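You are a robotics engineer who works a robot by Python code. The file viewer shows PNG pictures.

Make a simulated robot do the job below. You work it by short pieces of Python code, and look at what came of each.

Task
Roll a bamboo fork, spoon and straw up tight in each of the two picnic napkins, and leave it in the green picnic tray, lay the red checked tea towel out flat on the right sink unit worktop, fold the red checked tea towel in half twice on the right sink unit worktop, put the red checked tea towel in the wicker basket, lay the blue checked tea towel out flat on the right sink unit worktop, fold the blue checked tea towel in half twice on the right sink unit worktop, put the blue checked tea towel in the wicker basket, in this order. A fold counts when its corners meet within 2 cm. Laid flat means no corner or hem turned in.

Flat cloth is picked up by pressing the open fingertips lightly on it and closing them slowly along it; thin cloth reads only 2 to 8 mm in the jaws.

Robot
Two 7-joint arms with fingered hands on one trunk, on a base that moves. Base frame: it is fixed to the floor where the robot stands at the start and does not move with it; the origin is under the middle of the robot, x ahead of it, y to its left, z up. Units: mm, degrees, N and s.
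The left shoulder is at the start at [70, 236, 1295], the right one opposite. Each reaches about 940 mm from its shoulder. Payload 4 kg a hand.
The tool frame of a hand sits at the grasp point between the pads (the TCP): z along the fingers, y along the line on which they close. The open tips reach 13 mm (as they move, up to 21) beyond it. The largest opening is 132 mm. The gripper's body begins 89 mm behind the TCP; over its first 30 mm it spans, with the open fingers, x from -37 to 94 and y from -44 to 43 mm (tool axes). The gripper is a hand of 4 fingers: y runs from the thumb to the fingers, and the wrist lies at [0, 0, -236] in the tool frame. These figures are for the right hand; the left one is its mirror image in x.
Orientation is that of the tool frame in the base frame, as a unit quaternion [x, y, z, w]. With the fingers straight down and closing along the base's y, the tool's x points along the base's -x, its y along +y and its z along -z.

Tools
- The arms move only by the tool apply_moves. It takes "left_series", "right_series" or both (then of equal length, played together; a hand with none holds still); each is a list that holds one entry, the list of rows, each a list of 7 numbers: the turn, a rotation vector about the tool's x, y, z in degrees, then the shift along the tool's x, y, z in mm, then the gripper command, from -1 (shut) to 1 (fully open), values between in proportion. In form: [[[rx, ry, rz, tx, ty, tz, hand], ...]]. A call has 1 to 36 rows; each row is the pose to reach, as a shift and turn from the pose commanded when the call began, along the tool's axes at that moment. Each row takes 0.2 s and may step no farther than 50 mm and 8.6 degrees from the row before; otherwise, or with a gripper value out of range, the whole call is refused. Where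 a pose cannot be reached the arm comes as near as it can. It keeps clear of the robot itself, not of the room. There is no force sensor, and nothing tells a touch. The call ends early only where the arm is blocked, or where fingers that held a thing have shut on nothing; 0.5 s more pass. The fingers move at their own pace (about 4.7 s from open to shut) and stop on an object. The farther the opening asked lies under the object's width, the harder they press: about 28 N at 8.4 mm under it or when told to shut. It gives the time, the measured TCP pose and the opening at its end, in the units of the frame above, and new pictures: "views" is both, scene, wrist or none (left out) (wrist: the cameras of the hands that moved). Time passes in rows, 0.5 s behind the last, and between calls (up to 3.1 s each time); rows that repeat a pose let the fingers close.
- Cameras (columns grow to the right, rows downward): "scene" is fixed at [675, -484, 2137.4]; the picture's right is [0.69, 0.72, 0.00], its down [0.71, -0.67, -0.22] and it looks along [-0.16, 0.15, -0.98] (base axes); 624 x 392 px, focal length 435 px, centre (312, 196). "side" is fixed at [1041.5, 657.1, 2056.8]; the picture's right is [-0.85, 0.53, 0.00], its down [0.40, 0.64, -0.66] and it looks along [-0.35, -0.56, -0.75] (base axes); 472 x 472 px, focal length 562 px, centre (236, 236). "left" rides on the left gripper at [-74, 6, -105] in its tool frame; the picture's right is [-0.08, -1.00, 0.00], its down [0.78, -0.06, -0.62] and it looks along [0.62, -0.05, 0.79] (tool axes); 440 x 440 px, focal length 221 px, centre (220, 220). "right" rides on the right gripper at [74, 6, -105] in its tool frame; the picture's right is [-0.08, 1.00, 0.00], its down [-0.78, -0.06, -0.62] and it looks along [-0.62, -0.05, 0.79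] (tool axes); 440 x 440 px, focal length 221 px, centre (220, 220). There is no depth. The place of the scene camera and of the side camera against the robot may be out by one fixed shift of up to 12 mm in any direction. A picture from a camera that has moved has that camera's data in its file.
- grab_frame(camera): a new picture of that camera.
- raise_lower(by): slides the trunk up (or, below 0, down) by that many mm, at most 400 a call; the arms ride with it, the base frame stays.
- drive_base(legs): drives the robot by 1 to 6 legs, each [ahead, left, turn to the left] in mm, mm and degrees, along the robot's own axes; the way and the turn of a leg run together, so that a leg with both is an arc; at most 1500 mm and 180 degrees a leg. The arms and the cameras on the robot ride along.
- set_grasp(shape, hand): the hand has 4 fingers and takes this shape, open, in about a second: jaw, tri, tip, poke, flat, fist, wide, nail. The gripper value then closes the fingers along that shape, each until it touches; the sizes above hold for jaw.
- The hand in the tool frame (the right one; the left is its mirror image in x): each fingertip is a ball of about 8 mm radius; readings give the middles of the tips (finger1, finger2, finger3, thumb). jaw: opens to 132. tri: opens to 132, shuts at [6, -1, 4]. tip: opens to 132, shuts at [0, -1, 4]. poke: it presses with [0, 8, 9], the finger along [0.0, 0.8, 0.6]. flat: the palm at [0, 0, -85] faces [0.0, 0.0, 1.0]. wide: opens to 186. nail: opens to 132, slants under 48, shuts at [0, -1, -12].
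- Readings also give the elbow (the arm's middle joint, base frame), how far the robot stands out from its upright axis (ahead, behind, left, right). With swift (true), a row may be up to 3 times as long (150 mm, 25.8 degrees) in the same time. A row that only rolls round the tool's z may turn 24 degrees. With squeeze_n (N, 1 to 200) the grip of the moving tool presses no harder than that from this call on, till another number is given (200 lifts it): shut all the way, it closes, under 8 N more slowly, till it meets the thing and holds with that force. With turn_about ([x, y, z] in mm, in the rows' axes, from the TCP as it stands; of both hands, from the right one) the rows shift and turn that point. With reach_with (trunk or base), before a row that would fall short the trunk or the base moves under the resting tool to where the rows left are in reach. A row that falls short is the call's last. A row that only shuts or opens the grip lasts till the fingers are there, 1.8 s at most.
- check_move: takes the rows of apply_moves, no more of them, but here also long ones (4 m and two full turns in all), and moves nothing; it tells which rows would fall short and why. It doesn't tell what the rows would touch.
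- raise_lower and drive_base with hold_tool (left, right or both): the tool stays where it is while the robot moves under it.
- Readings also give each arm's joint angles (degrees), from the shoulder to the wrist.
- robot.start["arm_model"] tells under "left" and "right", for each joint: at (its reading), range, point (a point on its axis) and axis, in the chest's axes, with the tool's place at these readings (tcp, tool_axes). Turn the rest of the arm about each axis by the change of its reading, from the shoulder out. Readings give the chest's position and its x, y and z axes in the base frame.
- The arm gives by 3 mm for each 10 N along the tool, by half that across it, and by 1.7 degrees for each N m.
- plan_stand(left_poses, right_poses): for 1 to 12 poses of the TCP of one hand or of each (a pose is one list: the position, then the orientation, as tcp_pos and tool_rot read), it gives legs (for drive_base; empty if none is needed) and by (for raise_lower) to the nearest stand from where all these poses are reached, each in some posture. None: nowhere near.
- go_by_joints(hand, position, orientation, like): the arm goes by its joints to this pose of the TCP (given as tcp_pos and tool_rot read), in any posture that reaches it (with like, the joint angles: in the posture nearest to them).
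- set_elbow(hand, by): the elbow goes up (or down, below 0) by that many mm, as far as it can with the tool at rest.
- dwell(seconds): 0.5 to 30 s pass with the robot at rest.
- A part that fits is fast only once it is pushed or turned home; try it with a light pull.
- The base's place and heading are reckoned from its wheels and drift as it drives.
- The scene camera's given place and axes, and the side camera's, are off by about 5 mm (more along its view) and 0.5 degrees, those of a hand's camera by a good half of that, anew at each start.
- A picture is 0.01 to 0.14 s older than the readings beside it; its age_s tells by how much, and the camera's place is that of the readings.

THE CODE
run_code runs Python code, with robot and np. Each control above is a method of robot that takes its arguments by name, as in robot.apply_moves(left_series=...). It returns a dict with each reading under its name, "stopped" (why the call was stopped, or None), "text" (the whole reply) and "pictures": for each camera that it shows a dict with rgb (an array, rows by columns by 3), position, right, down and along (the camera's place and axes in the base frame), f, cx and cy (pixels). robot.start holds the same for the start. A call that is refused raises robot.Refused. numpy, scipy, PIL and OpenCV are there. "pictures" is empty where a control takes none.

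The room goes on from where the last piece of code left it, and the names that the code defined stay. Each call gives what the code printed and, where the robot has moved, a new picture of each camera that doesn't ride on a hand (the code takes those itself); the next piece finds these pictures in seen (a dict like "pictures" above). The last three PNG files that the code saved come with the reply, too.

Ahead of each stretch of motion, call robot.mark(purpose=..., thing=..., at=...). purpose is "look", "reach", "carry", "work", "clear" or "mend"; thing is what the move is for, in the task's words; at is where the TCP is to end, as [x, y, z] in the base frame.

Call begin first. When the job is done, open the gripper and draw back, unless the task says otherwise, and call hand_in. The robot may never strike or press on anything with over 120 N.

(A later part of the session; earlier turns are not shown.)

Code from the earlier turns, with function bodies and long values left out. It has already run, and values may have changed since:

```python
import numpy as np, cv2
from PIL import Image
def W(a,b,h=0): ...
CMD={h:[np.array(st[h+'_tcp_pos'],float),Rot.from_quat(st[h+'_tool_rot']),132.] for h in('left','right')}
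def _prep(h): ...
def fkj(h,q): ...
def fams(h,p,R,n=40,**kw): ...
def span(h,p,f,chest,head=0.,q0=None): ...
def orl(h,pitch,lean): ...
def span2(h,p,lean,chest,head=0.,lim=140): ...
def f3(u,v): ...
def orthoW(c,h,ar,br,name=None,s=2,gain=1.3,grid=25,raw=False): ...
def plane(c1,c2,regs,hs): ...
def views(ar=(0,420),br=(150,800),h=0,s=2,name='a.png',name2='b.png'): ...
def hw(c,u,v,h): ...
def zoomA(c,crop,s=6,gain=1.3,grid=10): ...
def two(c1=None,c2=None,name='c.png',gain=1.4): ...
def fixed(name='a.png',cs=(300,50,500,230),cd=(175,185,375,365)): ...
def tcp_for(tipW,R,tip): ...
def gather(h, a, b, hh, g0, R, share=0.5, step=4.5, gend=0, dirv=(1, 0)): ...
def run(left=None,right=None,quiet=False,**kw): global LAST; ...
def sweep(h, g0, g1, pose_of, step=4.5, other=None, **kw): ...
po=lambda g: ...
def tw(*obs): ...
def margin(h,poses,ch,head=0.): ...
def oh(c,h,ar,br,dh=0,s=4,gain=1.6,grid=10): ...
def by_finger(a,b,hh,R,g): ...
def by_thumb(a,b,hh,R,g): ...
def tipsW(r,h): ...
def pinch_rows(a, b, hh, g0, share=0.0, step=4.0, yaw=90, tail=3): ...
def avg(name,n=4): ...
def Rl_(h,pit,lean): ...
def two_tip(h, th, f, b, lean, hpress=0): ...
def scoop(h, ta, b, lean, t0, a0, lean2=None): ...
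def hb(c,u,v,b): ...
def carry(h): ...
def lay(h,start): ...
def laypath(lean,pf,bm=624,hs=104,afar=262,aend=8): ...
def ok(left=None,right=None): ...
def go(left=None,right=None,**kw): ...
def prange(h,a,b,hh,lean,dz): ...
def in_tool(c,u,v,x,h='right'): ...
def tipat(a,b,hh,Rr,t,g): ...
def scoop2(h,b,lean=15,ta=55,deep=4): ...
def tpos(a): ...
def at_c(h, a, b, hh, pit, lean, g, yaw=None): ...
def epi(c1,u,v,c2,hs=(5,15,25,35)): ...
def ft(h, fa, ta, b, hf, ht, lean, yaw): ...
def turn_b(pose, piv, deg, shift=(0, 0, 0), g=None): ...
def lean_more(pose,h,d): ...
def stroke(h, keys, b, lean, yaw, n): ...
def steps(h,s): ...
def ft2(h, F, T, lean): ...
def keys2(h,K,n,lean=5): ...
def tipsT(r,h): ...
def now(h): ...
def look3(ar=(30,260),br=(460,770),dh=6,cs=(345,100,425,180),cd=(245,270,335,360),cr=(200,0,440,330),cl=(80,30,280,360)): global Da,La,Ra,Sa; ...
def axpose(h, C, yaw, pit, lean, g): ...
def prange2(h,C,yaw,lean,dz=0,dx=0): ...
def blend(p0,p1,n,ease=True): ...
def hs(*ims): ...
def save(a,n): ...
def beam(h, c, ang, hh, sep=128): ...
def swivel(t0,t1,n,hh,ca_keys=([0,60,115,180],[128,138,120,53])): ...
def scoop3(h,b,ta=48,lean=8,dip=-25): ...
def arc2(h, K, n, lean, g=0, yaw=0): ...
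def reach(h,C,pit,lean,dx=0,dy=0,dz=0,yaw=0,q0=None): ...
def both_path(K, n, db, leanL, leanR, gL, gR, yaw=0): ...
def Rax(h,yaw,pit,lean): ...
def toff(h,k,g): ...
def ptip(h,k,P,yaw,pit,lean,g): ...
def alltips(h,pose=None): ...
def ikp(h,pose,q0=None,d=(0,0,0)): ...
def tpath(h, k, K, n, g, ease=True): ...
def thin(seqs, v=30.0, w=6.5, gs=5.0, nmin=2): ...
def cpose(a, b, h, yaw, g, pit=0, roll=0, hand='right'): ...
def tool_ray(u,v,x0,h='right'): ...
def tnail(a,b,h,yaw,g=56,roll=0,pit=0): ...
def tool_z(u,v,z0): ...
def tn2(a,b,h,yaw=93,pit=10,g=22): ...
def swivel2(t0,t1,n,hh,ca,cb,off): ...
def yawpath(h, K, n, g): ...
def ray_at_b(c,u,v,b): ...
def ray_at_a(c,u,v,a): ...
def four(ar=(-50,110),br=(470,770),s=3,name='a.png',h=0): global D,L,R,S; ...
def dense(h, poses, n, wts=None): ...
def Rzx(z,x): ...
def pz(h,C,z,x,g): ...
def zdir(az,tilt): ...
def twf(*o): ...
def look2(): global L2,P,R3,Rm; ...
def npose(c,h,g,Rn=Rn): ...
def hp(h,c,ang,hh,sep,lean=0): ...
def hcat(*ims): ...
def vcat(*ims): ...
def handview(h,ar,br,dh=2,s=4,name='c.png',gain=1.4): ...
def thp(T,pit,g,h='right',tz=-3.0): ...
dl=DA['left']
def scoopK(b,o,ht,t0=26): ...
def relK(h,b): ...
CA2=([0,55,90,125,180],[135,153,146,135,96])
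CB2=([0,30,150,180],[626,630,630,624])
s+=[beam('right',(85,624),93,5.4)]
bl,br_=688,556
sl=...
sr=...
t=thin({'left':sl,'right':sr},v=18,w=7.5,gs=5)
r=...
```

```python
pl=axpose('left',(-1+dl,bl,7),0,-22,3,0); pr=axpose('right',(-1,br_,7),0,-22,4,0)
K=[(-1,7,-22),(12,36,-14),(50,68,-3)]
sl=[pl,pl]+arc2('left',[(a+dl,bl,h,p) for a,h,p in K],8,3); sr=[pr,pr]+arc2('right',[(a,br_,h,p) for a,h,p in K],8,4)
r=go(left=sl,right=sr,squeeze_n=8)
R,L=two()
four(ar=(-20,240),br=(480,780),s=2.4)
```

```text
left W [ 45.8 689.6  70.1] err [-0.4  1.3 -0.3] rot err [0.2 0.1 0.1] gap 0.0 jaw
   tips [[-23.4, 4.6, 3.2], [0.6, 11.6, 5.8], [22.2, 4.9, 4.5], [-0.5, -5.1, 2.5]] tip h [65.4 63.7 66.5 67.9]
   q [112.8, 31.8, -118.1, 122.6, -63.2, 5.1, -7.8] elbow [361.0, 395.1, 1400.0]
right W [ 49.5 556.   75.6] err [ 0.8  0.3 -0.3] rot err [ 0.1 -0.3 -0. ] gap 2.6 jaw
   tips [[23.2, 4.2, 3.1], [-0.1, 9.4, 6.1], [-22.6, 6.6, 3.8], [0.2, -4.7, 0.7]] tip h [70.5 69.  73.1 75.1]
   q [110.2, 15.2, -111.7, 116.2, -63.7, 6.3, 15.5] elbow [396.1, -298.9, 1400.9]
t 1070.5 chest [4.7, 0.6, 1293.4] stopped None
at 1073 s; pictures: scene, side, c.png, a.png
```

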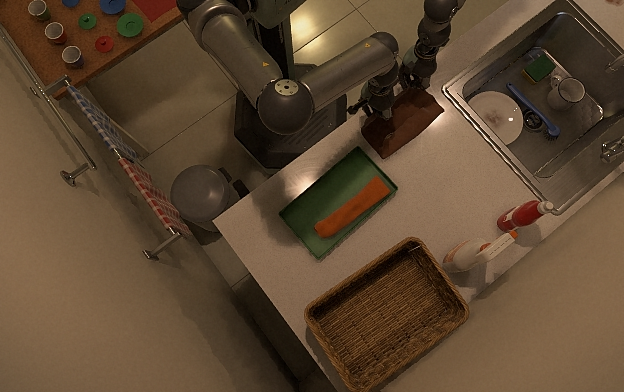

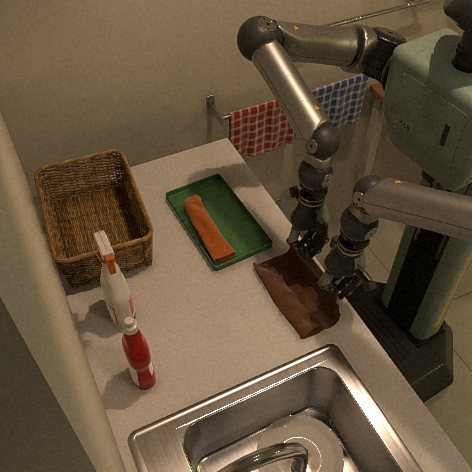

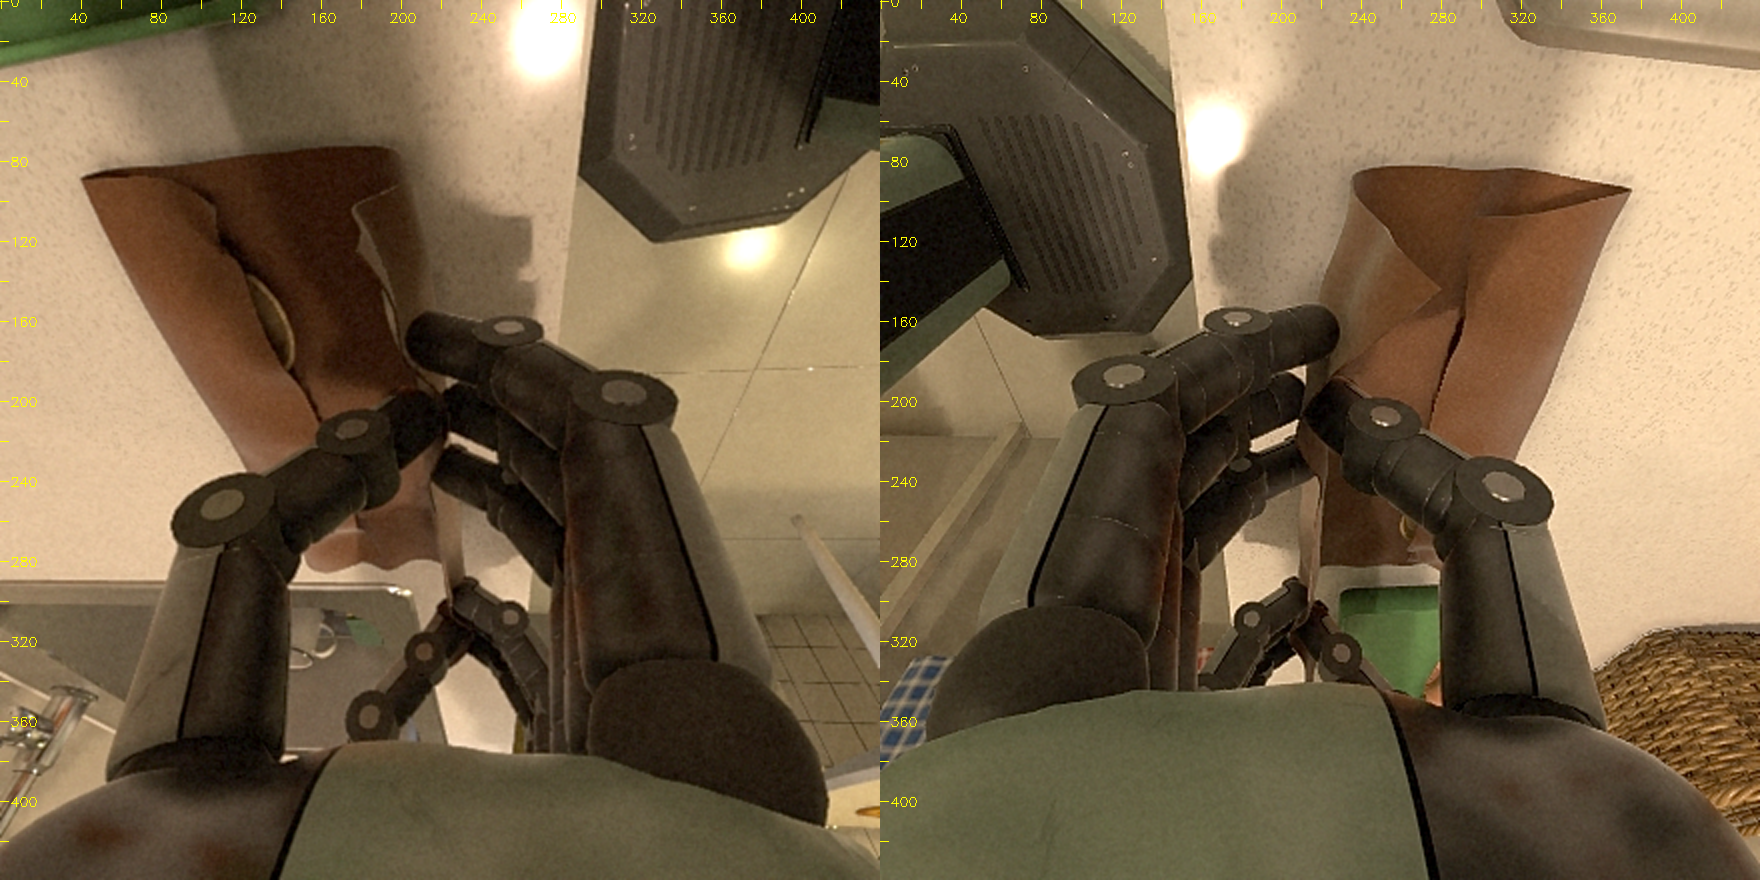

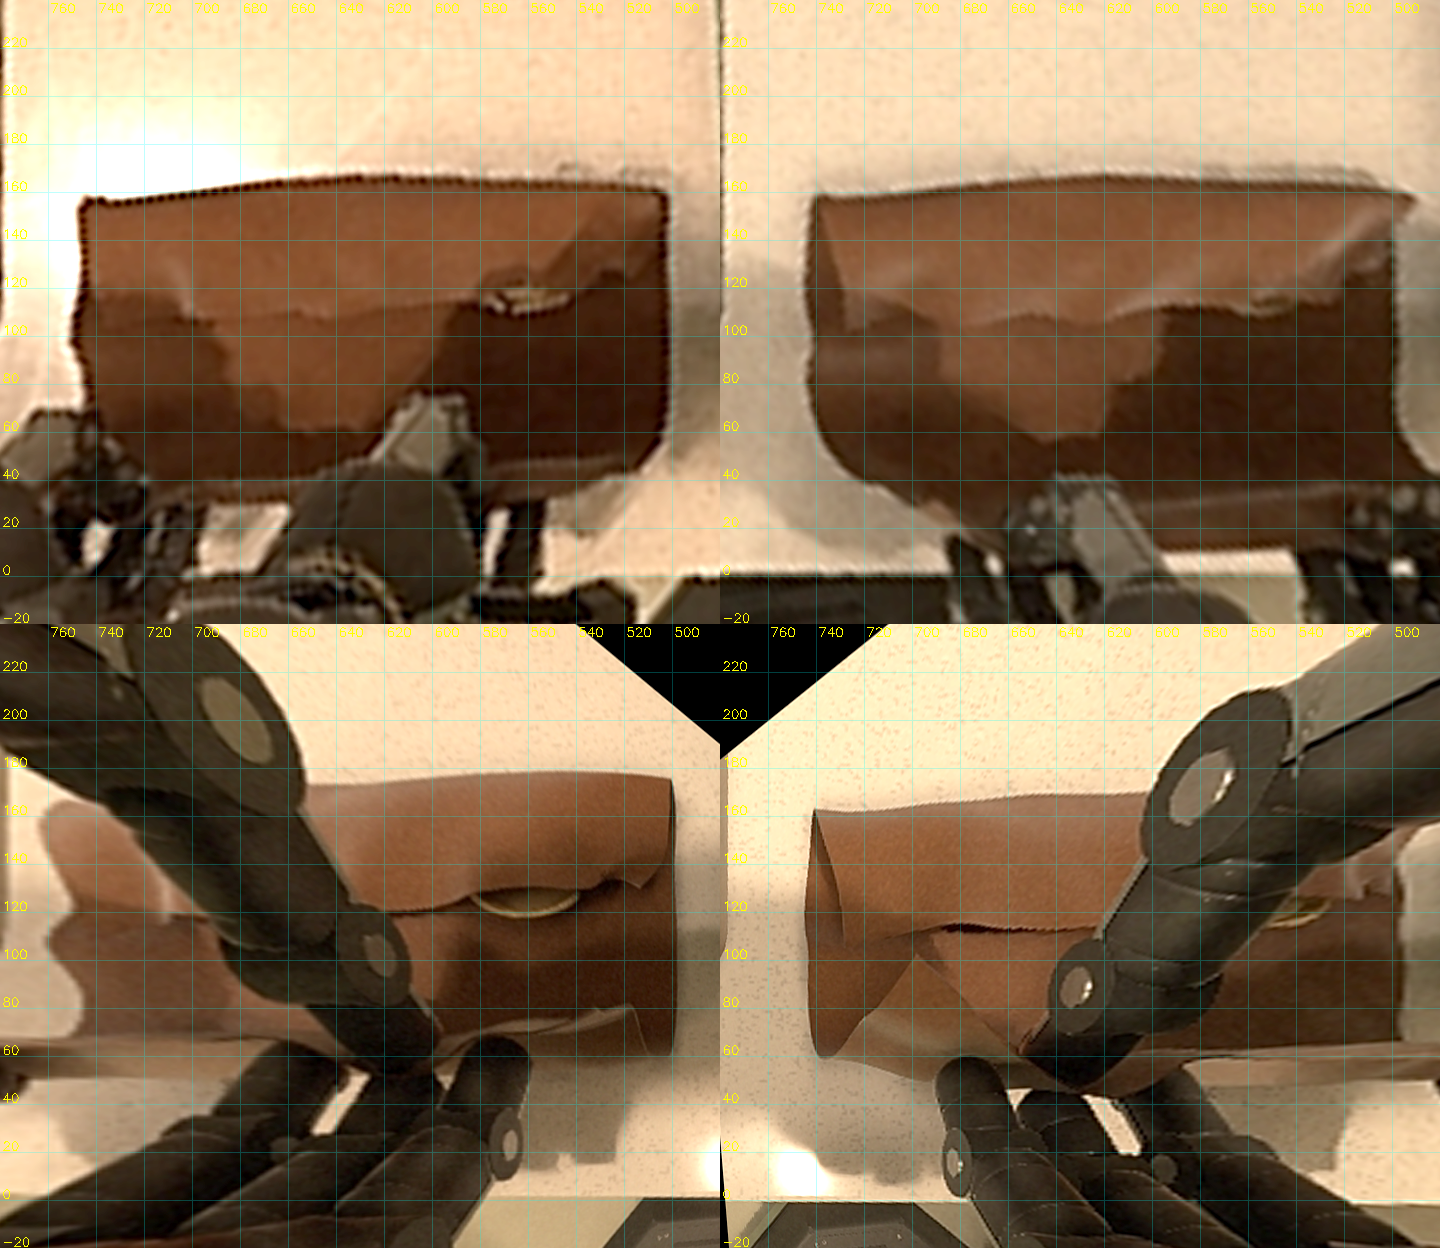

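```python
K=[(50,68,-3),(105,80,6),(160,70,10),(191,54,10),(202,30,10)]
sl=arc2('left',[(a+dl-(2 if a>150 else 0),bl,h,p) for a,h,p in K],14,3); sr=arc2('right',[(a+(2 if a>150 else 0),br_,h,p) for a,h,p in K],14,4)
r=go(left=sl,right=sr)
R,L=two()
four(ar=(40,280),br=(480,780),s=2.4)
```

```text
left W [197.4 689.4  32. ] err [ 0.1  1.2 -0.6] rot err [ 0.2 -0.1  0.3] gap 0.0 jaw
   tips [[-23.4, 4.6, 3.2], [0.6, 11.6, 5.8], [22.2, 4.9, 4.5], [0.2, -4.0, 0.9]] tip h [28.4 28.3 29.5 30.4]
   q [103.6, 9.3, -127.2, 68.2, -65.3, 34.3, -36.7] elbow [412.0, 267.0, 1355.9]
right W [204.4 556.5  38. ] err [ 0.6  0.8 -0.1] rot err [ 0.1 -0.5 -0.1] gap 1.5 jaw
   tips [[23.2, 4.2, 3.1], [-0.1, 9.4, 6.1], [-22.6, 5.2, 3.3], [0.2, -4.7, 0.7]] tip h [33.9 33.6 37.4 36.5]
   q [103.0, 3.4, -124.2, 66.5, -62.4, 35.3, -18.4] elbow [413.1, -230.0, 1353.9]
t 1079.6 chest [5.8, 0.1, 1293.1] stopped None
at 1082 s; pictures: scene, side, c.png, a.png
```

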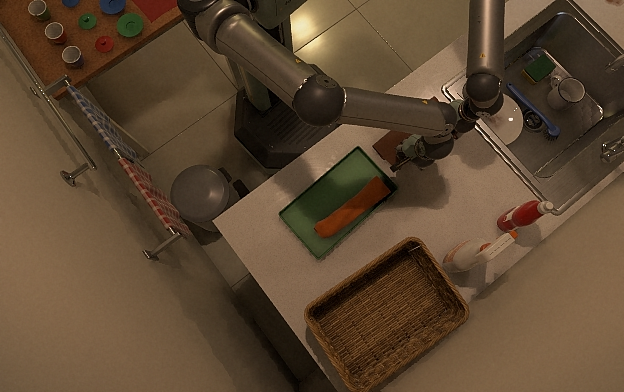

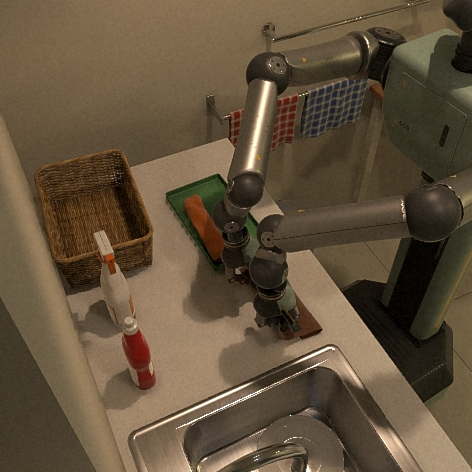

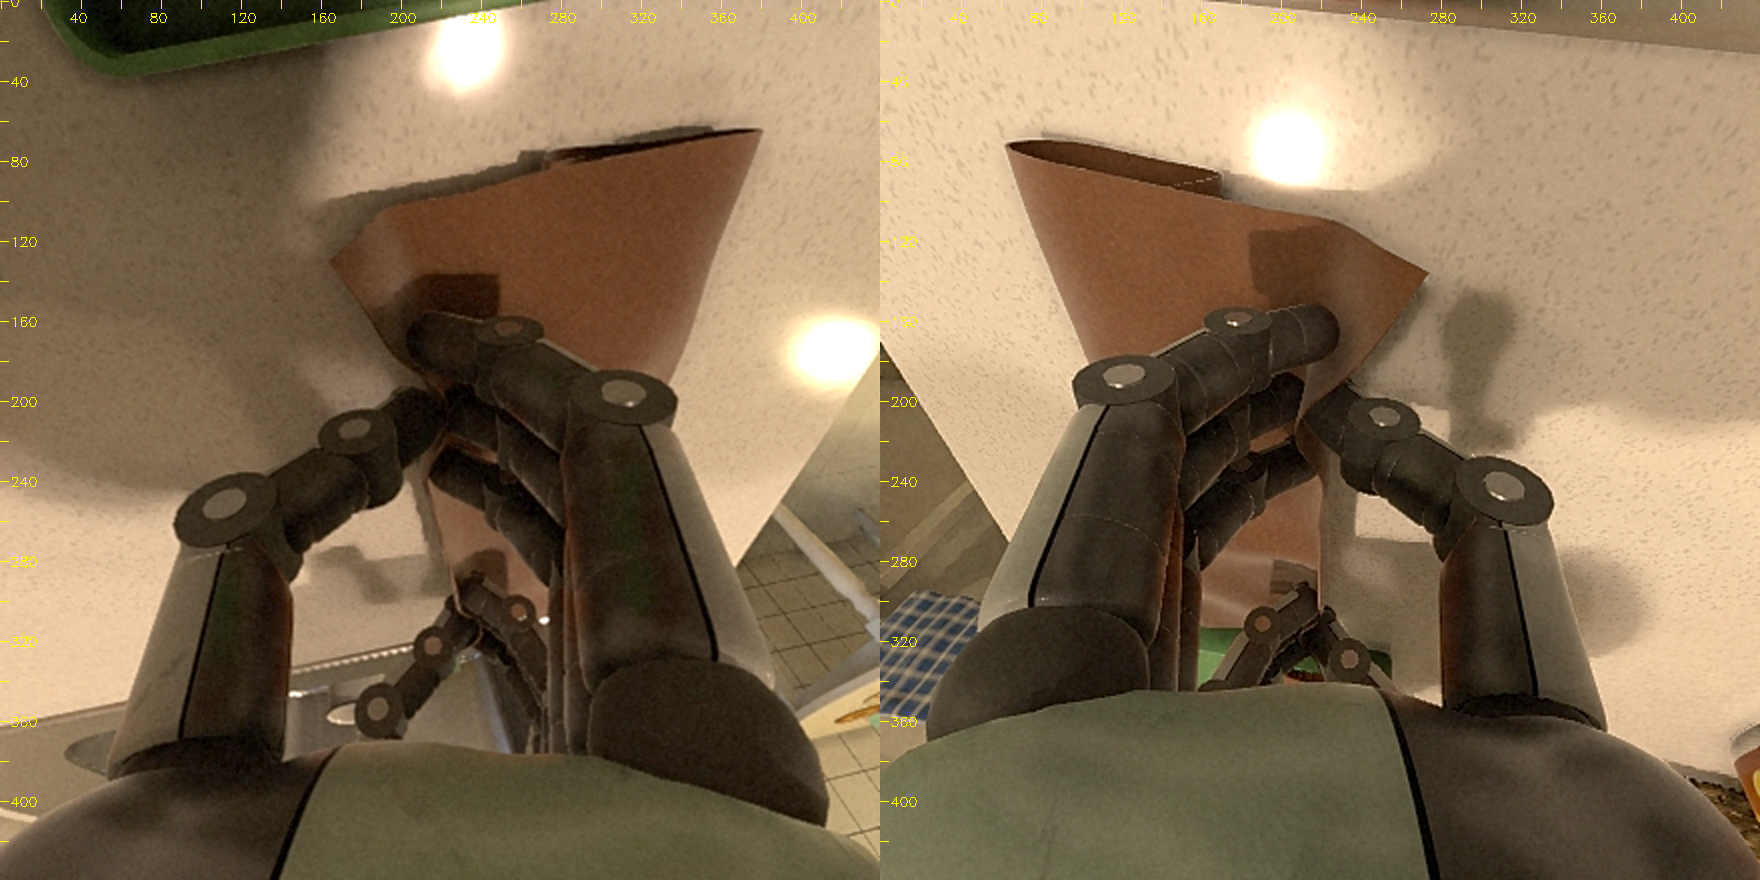

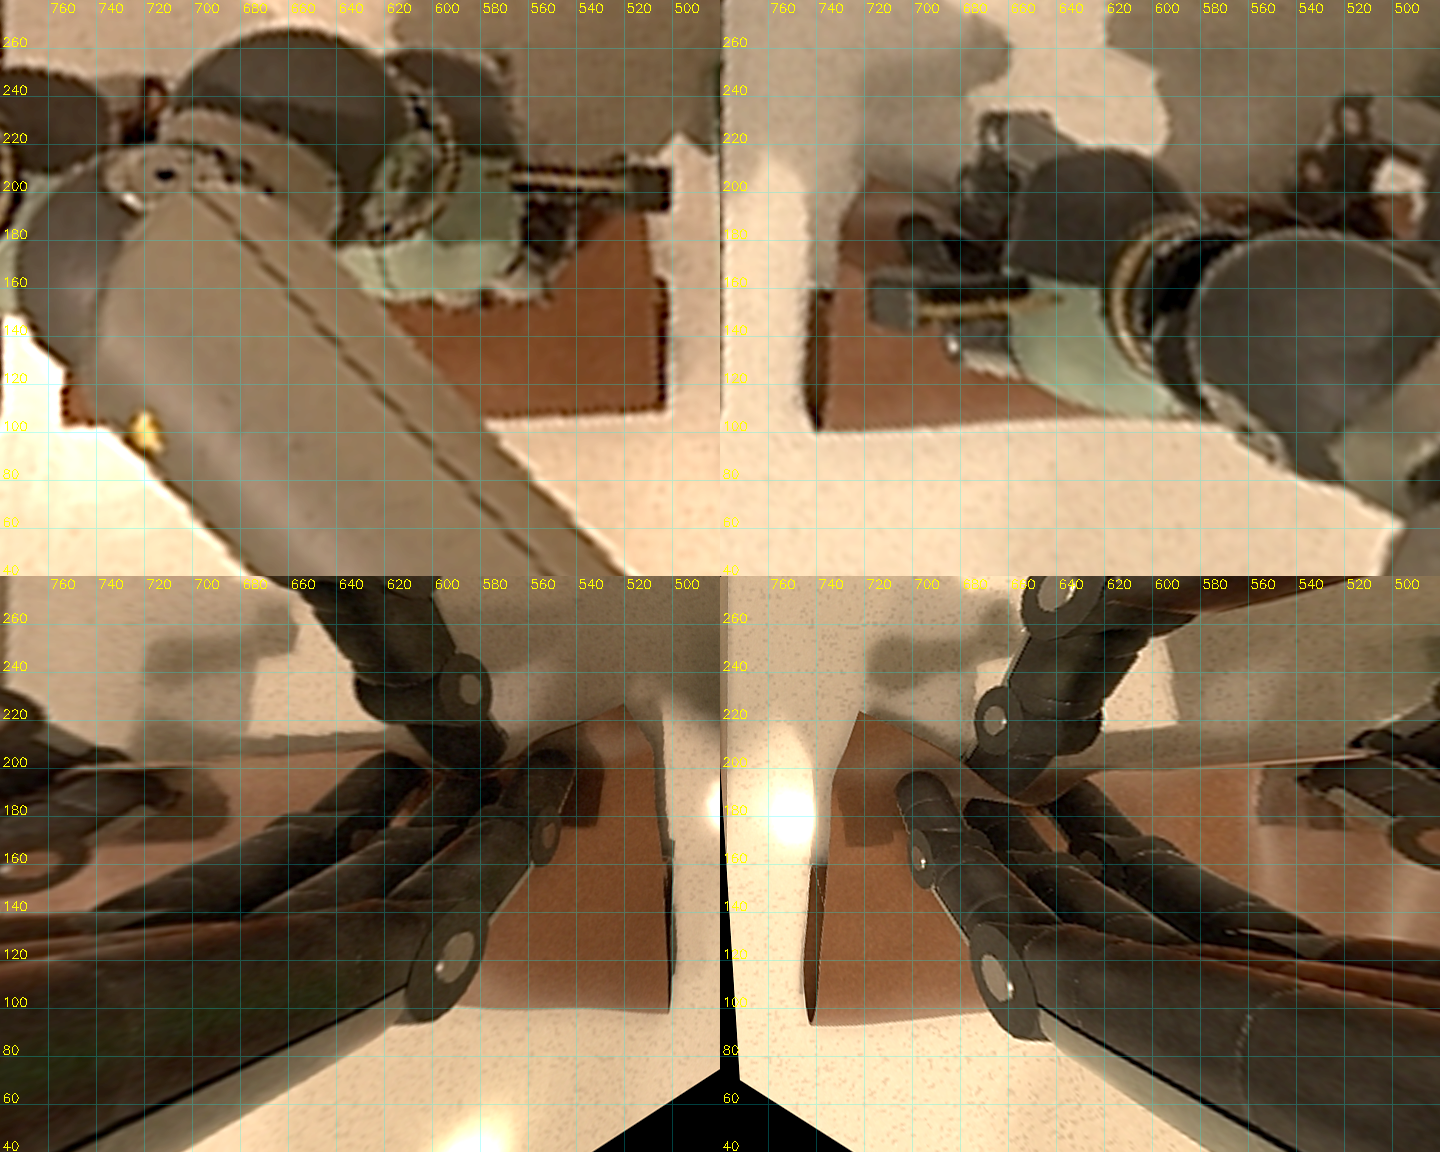

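```python
robot.mark(purpose='clear',thing='brown picnic napkin',at=W(135,630,50).tolist())
def relK2(h,b):
    n=now(h); F=np.array(n[:3]); T=np.array(n[3:])
    return [n,(F[0]+1,b,F[2]-7,T[0]+4,b,T[2]-6),(F[0]+1,b,F[2]-11,T[0]+15,b,T[2]-8),(F[0]+1,b,F[2]-12,T[0]+27,b,T[2]-5),(F[0]-2,b,F[2]+8,T[0]+32,b,T[2]+14)]
a_=keys2('left',relK2('left',bl),9,3); b_=keys2('right',relK2('right',br_),9,4)
CMl,CMr=list(CMD['left']),list(CMD['right']); CMD['left']=list(a_[-1]); CMD['right']=list(b_[-1])
sl=dense('left',[axpose('left',(160,745,75),0,0,6,40),axpose('left',(75,815,95),0,0,8,40)],200)
sr=dense('right',[ft2('right',(140,585,58),(210,585,58),3),ft2('right',(88,630,50),(182,630,50),0)],200)
t=thin({'left':sl,'right':sr},v=26,gs=5.4)
CMD['left'],CMD['right']=CMl,CMr
r=go(left=a_+t['left'],right=b_+t['right'])
R,L=two()
four(ar=(40,280),br=(480,780),s=2.4)
```

```text
left W [ 73.2 816.7  97.7] err [-0.8  1.1  0.2] rot err [ 0.1  0.1 -0.3] gap 39.4 jaw
   tips [[-23.7, 28.0, 5.2], [-0.2, 27.8, 5.3], [22.6, 27.6, 4.5], [0.3, -29.4, 3.5]] tip h [89.2 92.4 96.4 94.3]
   q [119.7, 49.7, -125.1, 114.1, -64.9, 16.7, -33.3] elbow [290.8, 483.8, 1398.9]
right W [133.9 631.   57.9] err [-0.2  1.  -0.1] rot err [ 0.  -0.2 -0.1] gap 75.9 jaw
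   tips [[23.2, 46.6, 5.0], [0.4, 45.2, 5.8], [-22.6, 45.0, 4.7], [0.2, -48.1, 4.2]] tip h [53.3 52.6 53.7 53.2]
   q [106.7, -2.3, -116.5, 82.0, -64.9, 20.7, 0.6] elbow [405.1, -192.9, 1380.1]
t 1086.9 chest [5.1, 1.8, 1293.5] stopped None
at 1087 s; pictures: scene, side, c.png, a.png
```

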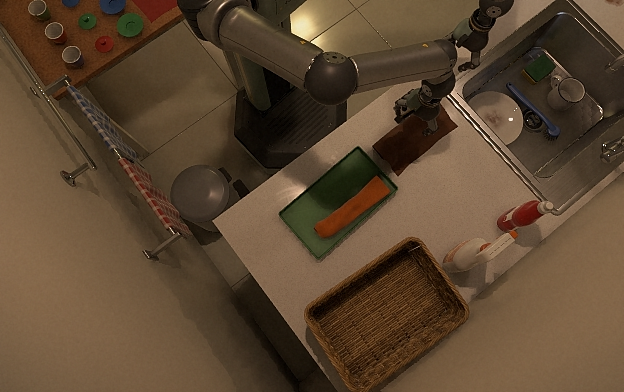

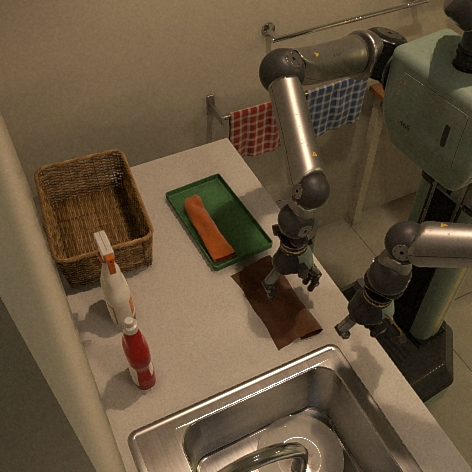

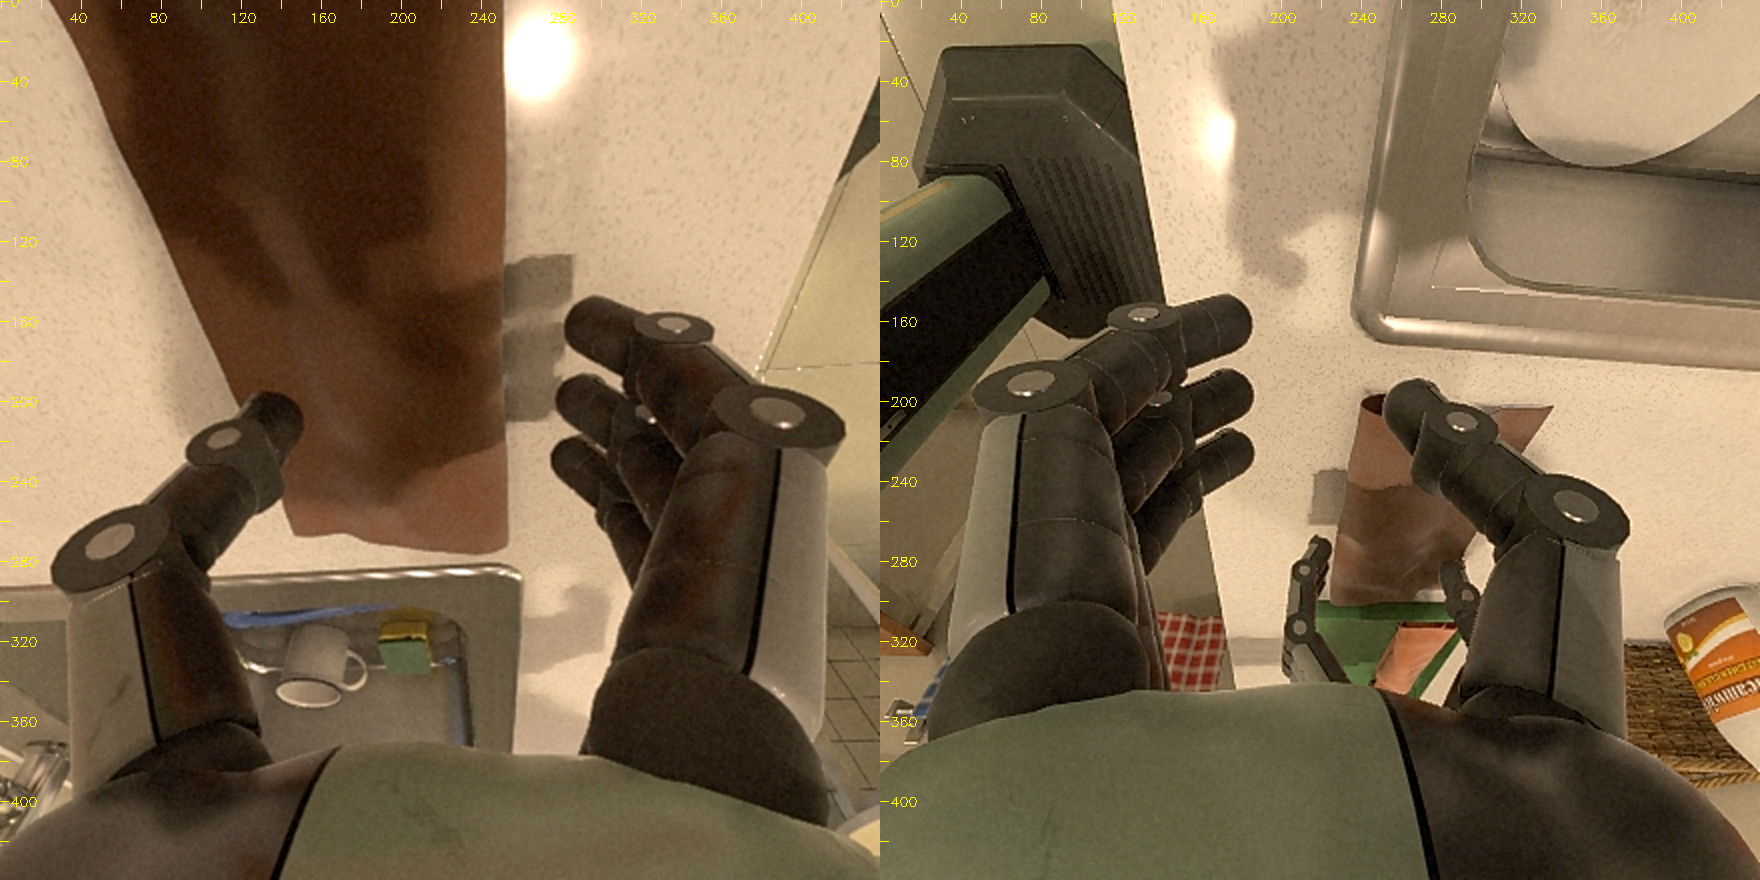

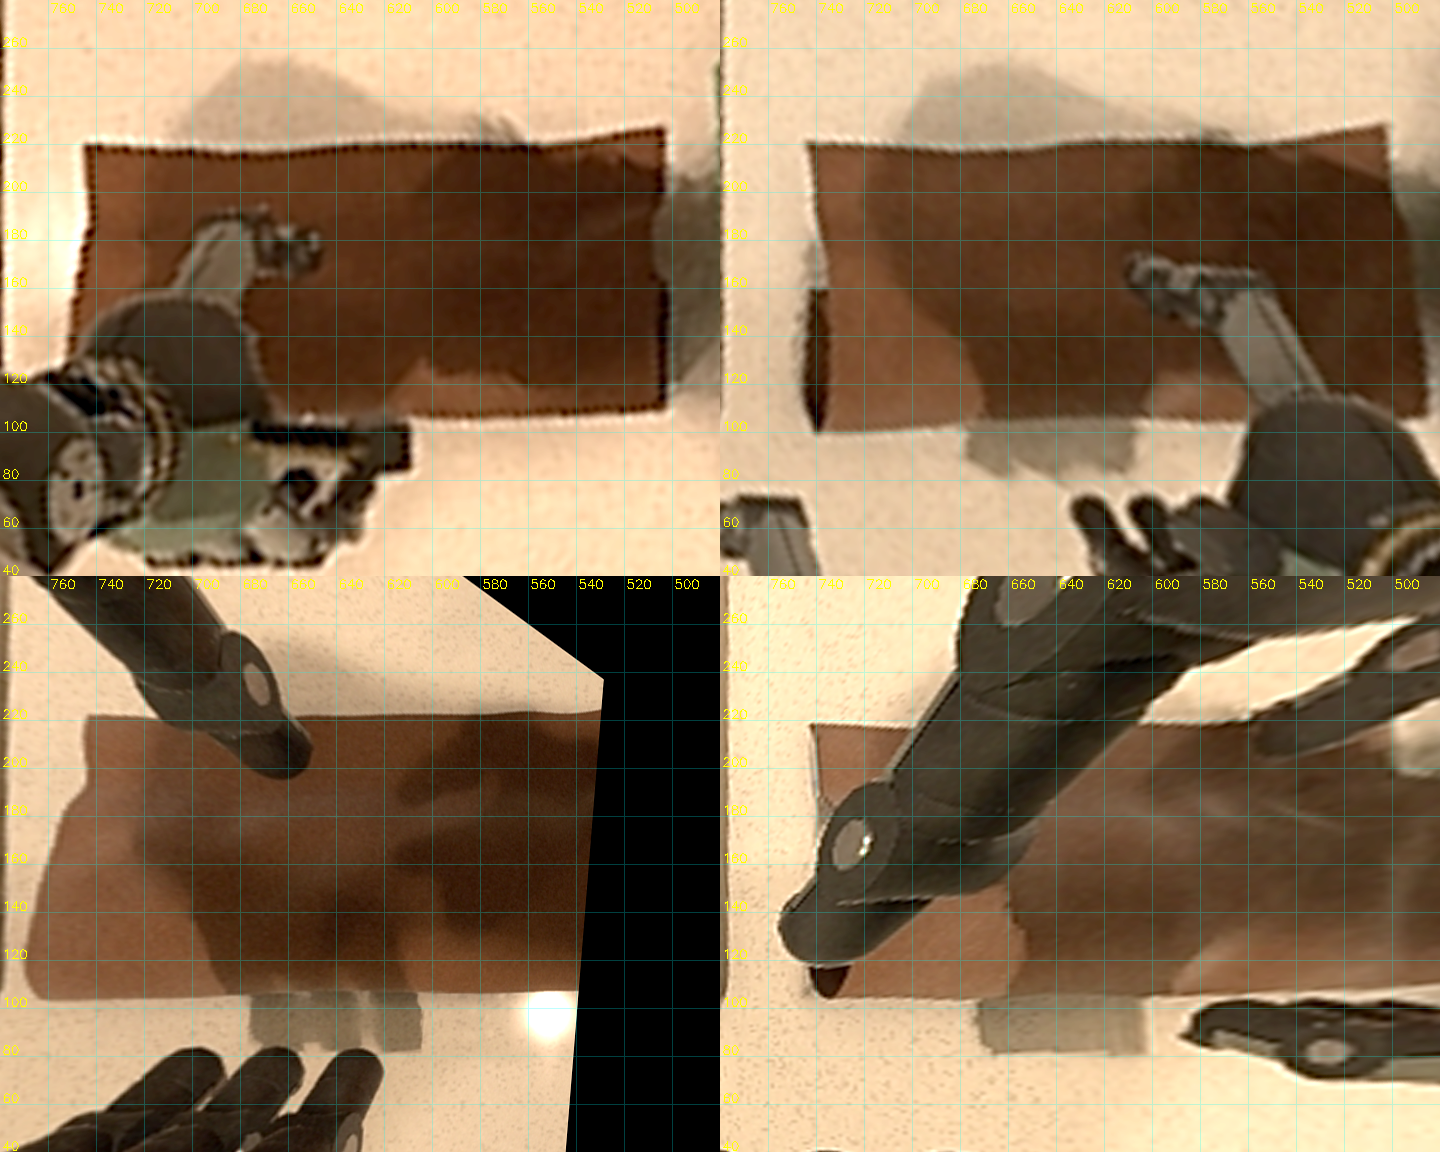

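```python
robot.mark(purpose='reach',thing='brown napkin roll',at=W(140,630,10).tolist())
s=keys2('right',[now('right'),(90,630,24,186,630,26),(92,630,9.8,185,630,10.6)],5,0)
s+=keys2('right',[(92,630,9.8,185,630,10.6),(105,630,9.6,172,630,10.0),(118,630,9.6,162,630,9.8)],10,0)
p=s[-1]
r=go(right=s,squeeze_n=7)
R1=avg('right',1)
r=go(right=[(p[0],p[1],g) for g in (20,14,8,4,4)],squeeze_n=7)
print(tipsT(r,'right'))
R=avg('right',2); L=avg('left',2)
Image.fromarray(hcat(zoomA(R1,(0,0,440,440),1,1.5,40),zoomA(R,(0,0,440,440),2,1.5,20),zoomA(L,(180,160,340,340),4,1.5,20))).save('c.png')
S,D=fixed(cs=(350,60,490,200),cd=(220,230,360,370))
```

```text
right W [138.5 631.1  18.5] err [-0.6  1.1  0.8] rot err [ 0.1 -0.2 -0.1] gap 29.5 jaw
   tips [[22.8, 22.2, 4.5], [0.0, 21.9, 5.2], [-23.7, 22.4, 4.9], [-0.2, -25.9, 4.2]] tip h [14.3 13.6 14.  13.9]
   q [102.4, -3.6, -118.8, 78.6, -62.8, 18.5, -0.9] elbow [409.9, -186.1, 1353.0]
t 1090.4 chest [4.8, 1.9, 1293.5] stopped None
right W [138.8 631.2  19.6] err [-0.3  1.2  1.9] rot err [ 0.1 -0.2 -0.1] gap 29.3 jaw
   tips [[23.6, 19.9, 4.9], [0.1, 21.1, 5.1], [-23.3, 20.9, 4.5], [-0.7, -23.8, 2.8]] tip h [14.9 14.8 15.5 16.4]
   q [102.5, -3.6, -118.8, 78.7, -62.8, 18.5, -0.9] elbow [410.0, -186.9, 1354.1]
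t 1091.8 chest [4.6, 1.9, 1293.5] stopped None
[[118.8 607.6  11.4]
 [117.6 631.1  11.3]
 [117.8 654.5  12. ]
 [162.5 631.9  12.9]]
at 1092 s; pictures: scene, side, c.png, a.png
```

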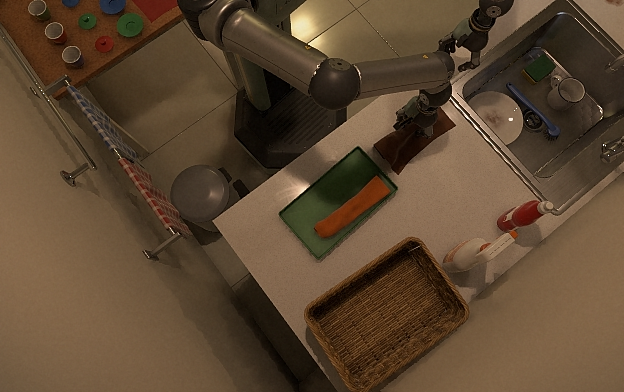

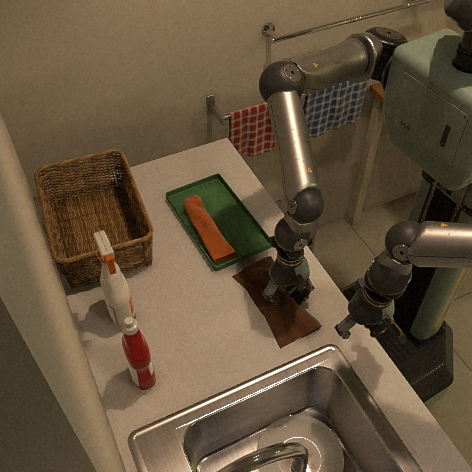

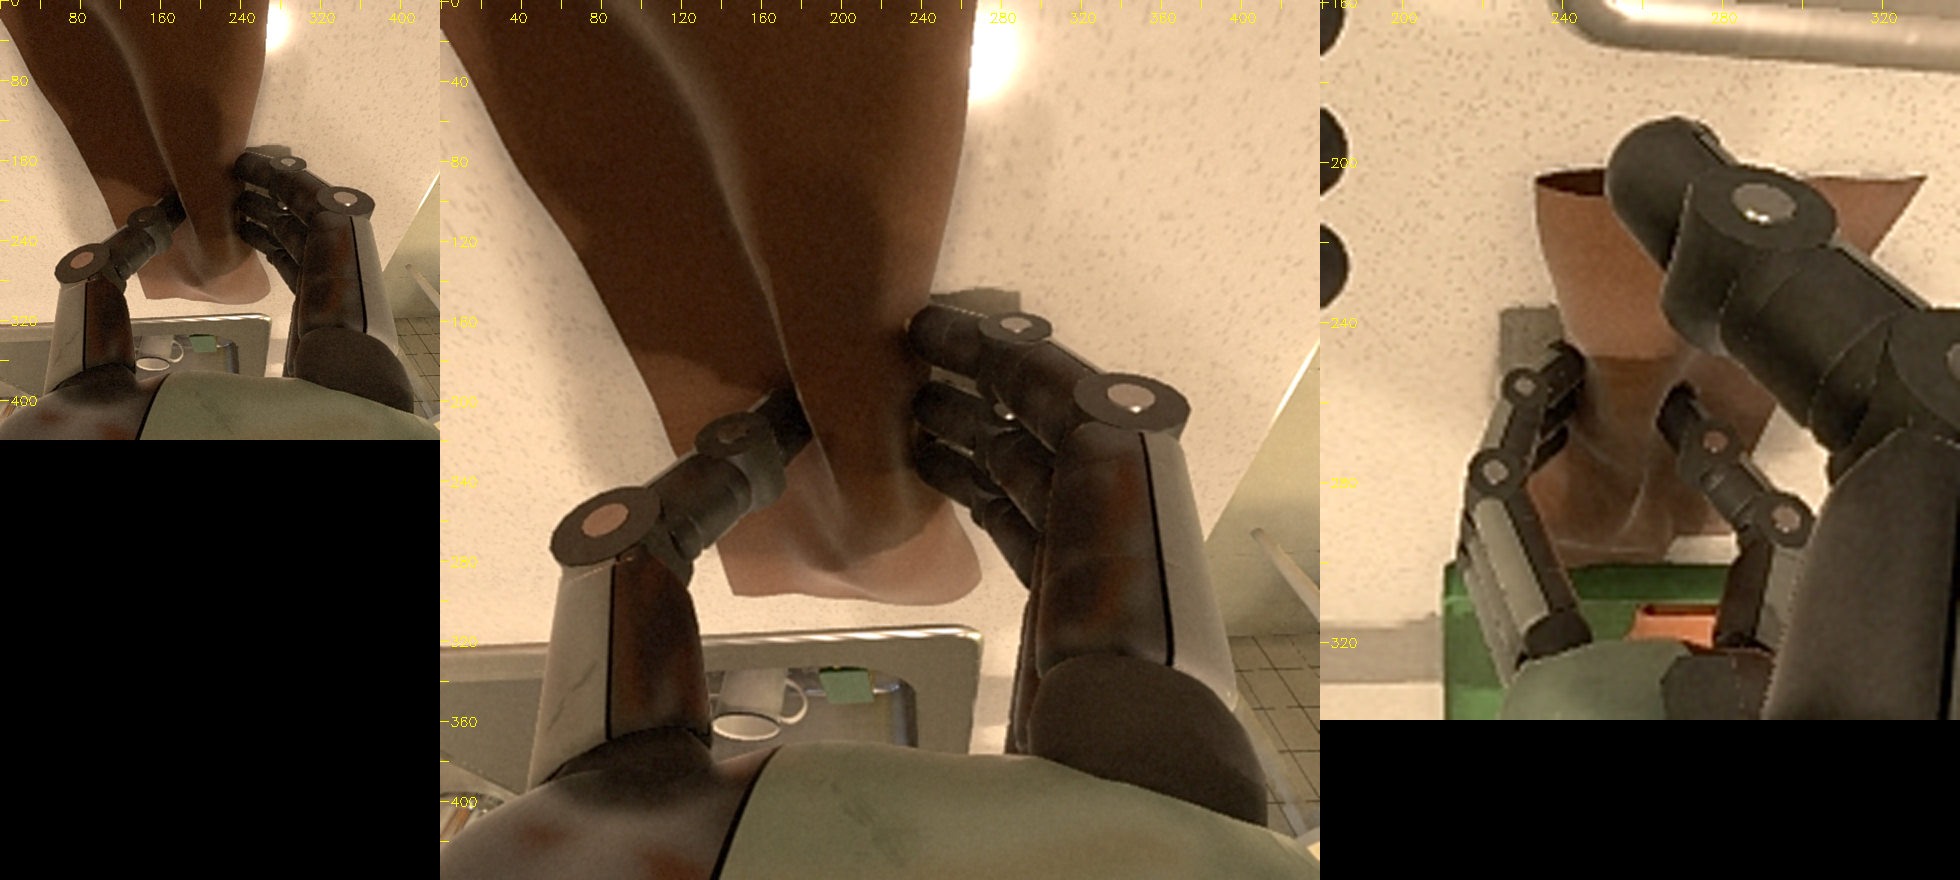

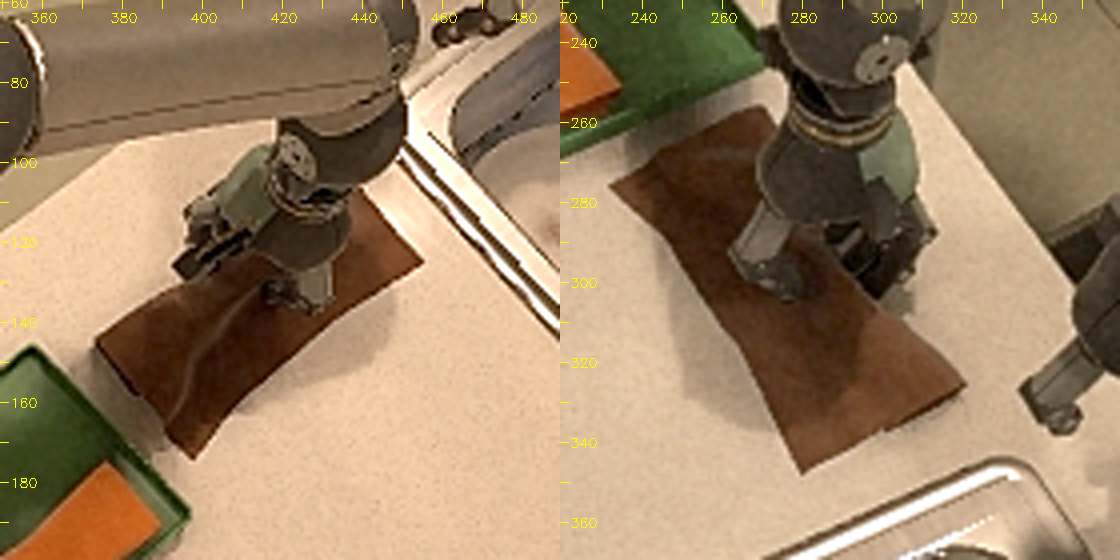

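```python
robot.mark(purpose='carry',thing='brown napkin roll',at=W(155,335,29).tolist())
r=go(right=[axpose('right',(140,630,h),0,0,0,4) for h in (12,15,19,24,30,37,45)])
print(tipsT(r,'right'))
R=avg('right',2); L=avg('left',2)
Image.fromarray(hcat(zoomA(R,(0,0,440,440),2,1.5,20),zoomA(L,(180,160,340,340),5,1.5,20))).save('c.png')
S,D=fixed(cs=(350,60,490,200),cd=(220,230,360,370))
```

```text
STOPPED/SHORT: stopped in row 7 (right hand): the held thing left the tool; the commanded pose is now the measured one | stopped in row 7 (right hand): the held thing left the tool; the commanded pose is now the measured one
right W [138.3 630.7  54.1] err [0. 0. 0.] rot err [0. 0. 0.] gap 8.8 jaw
   tips [[23.4, 11.7, 5.5], [0.4, 11.1, 4.6], [-22.7, 12.2, 5.0], [0.3, -14.3, 2.6]] tip h [48.6 49.5 49.1 51.5]
   q [106.0, -2.5, -116.5, 81.1, -65.2, 19.6, 0.0] elbow [406.1, -191.9, 1375.9]
t 1093.7 chest [4.9, 1.9, 1293.5] stopped stopped in row 7 (right hand): the held thing left the tool; the commanded pose is now the measured one
[[126.6 607.3  45.1]
 [127.2 630.3  46. ]
 [126.1 653.4  45.6]
 [152.6 630.4  48. ]]
at 1094 s; pictures: scene, side, c.png, a.png
```

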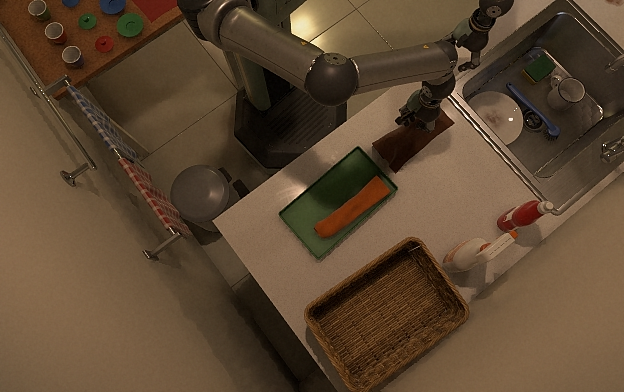

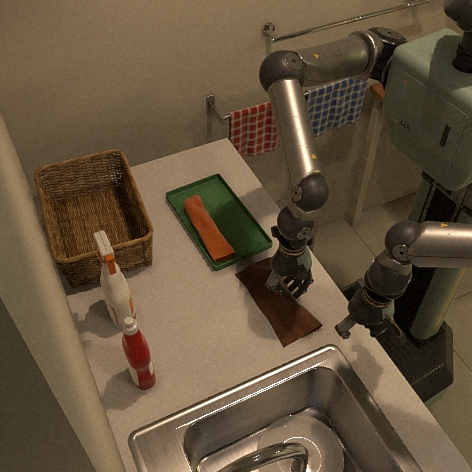

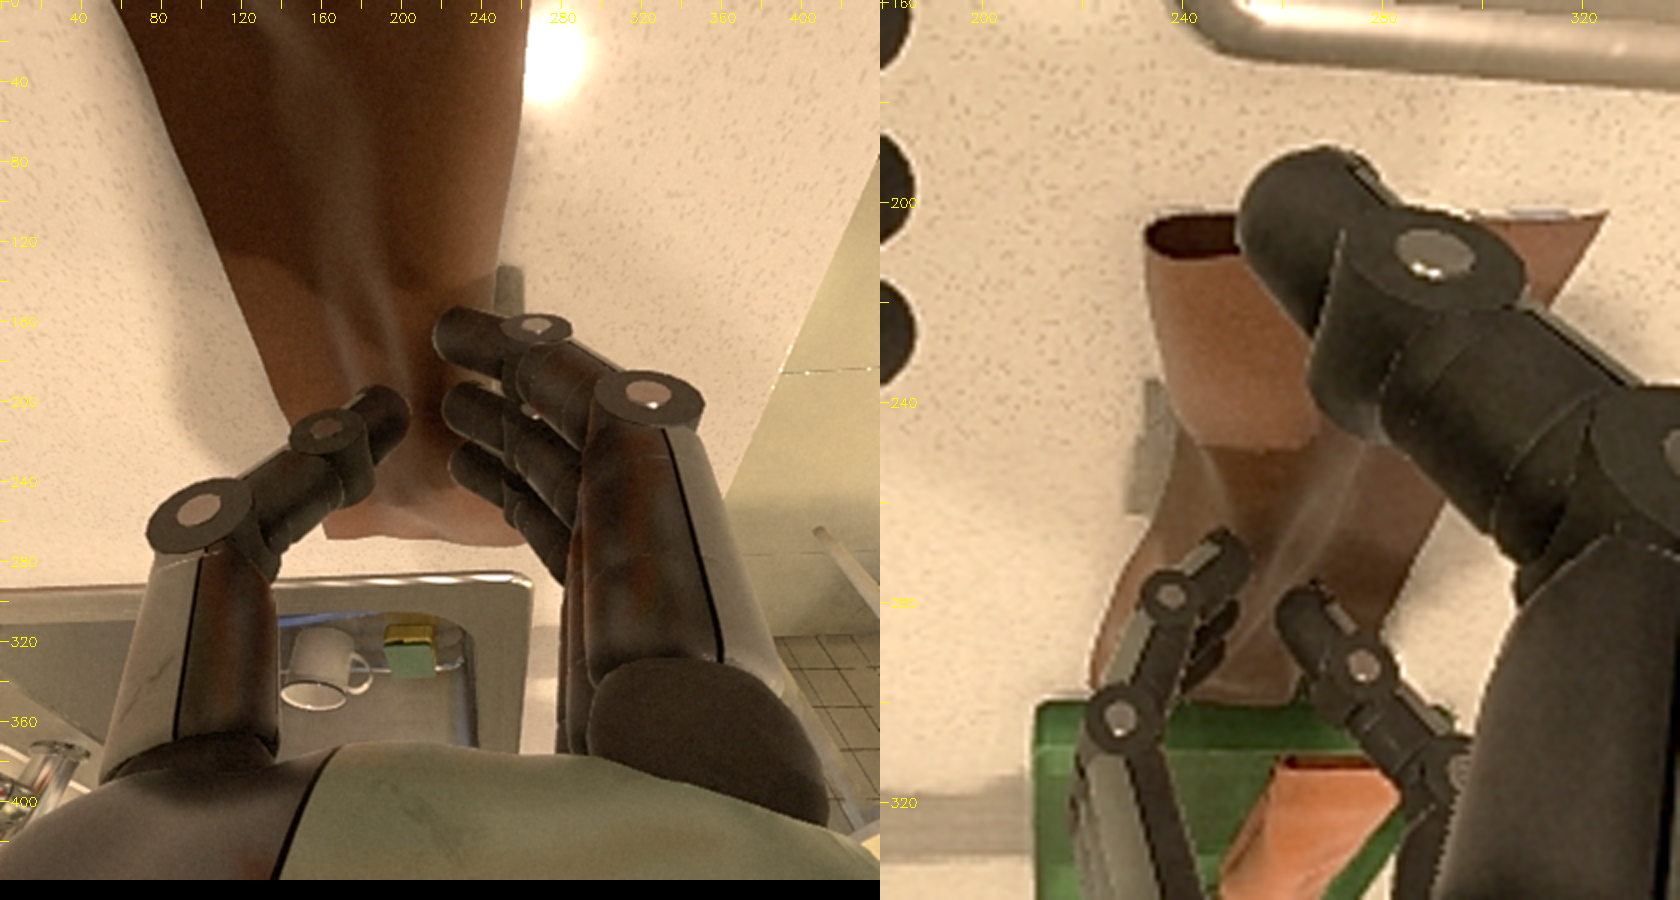

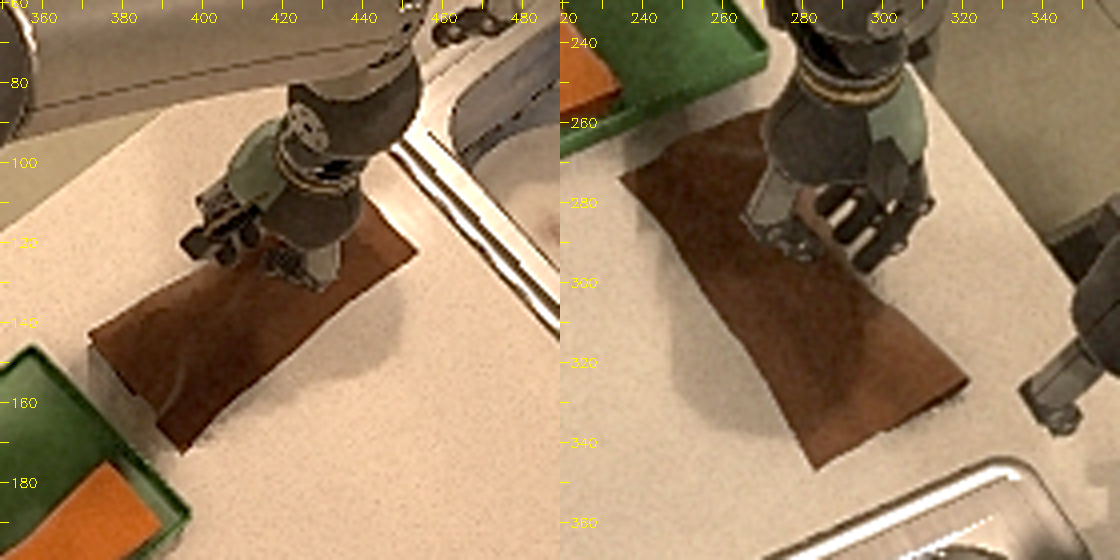

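```python
four(ar=(60,250),br=(480,780),s=2.8)
```

```text
at 1094 s; pictures: a.png
```

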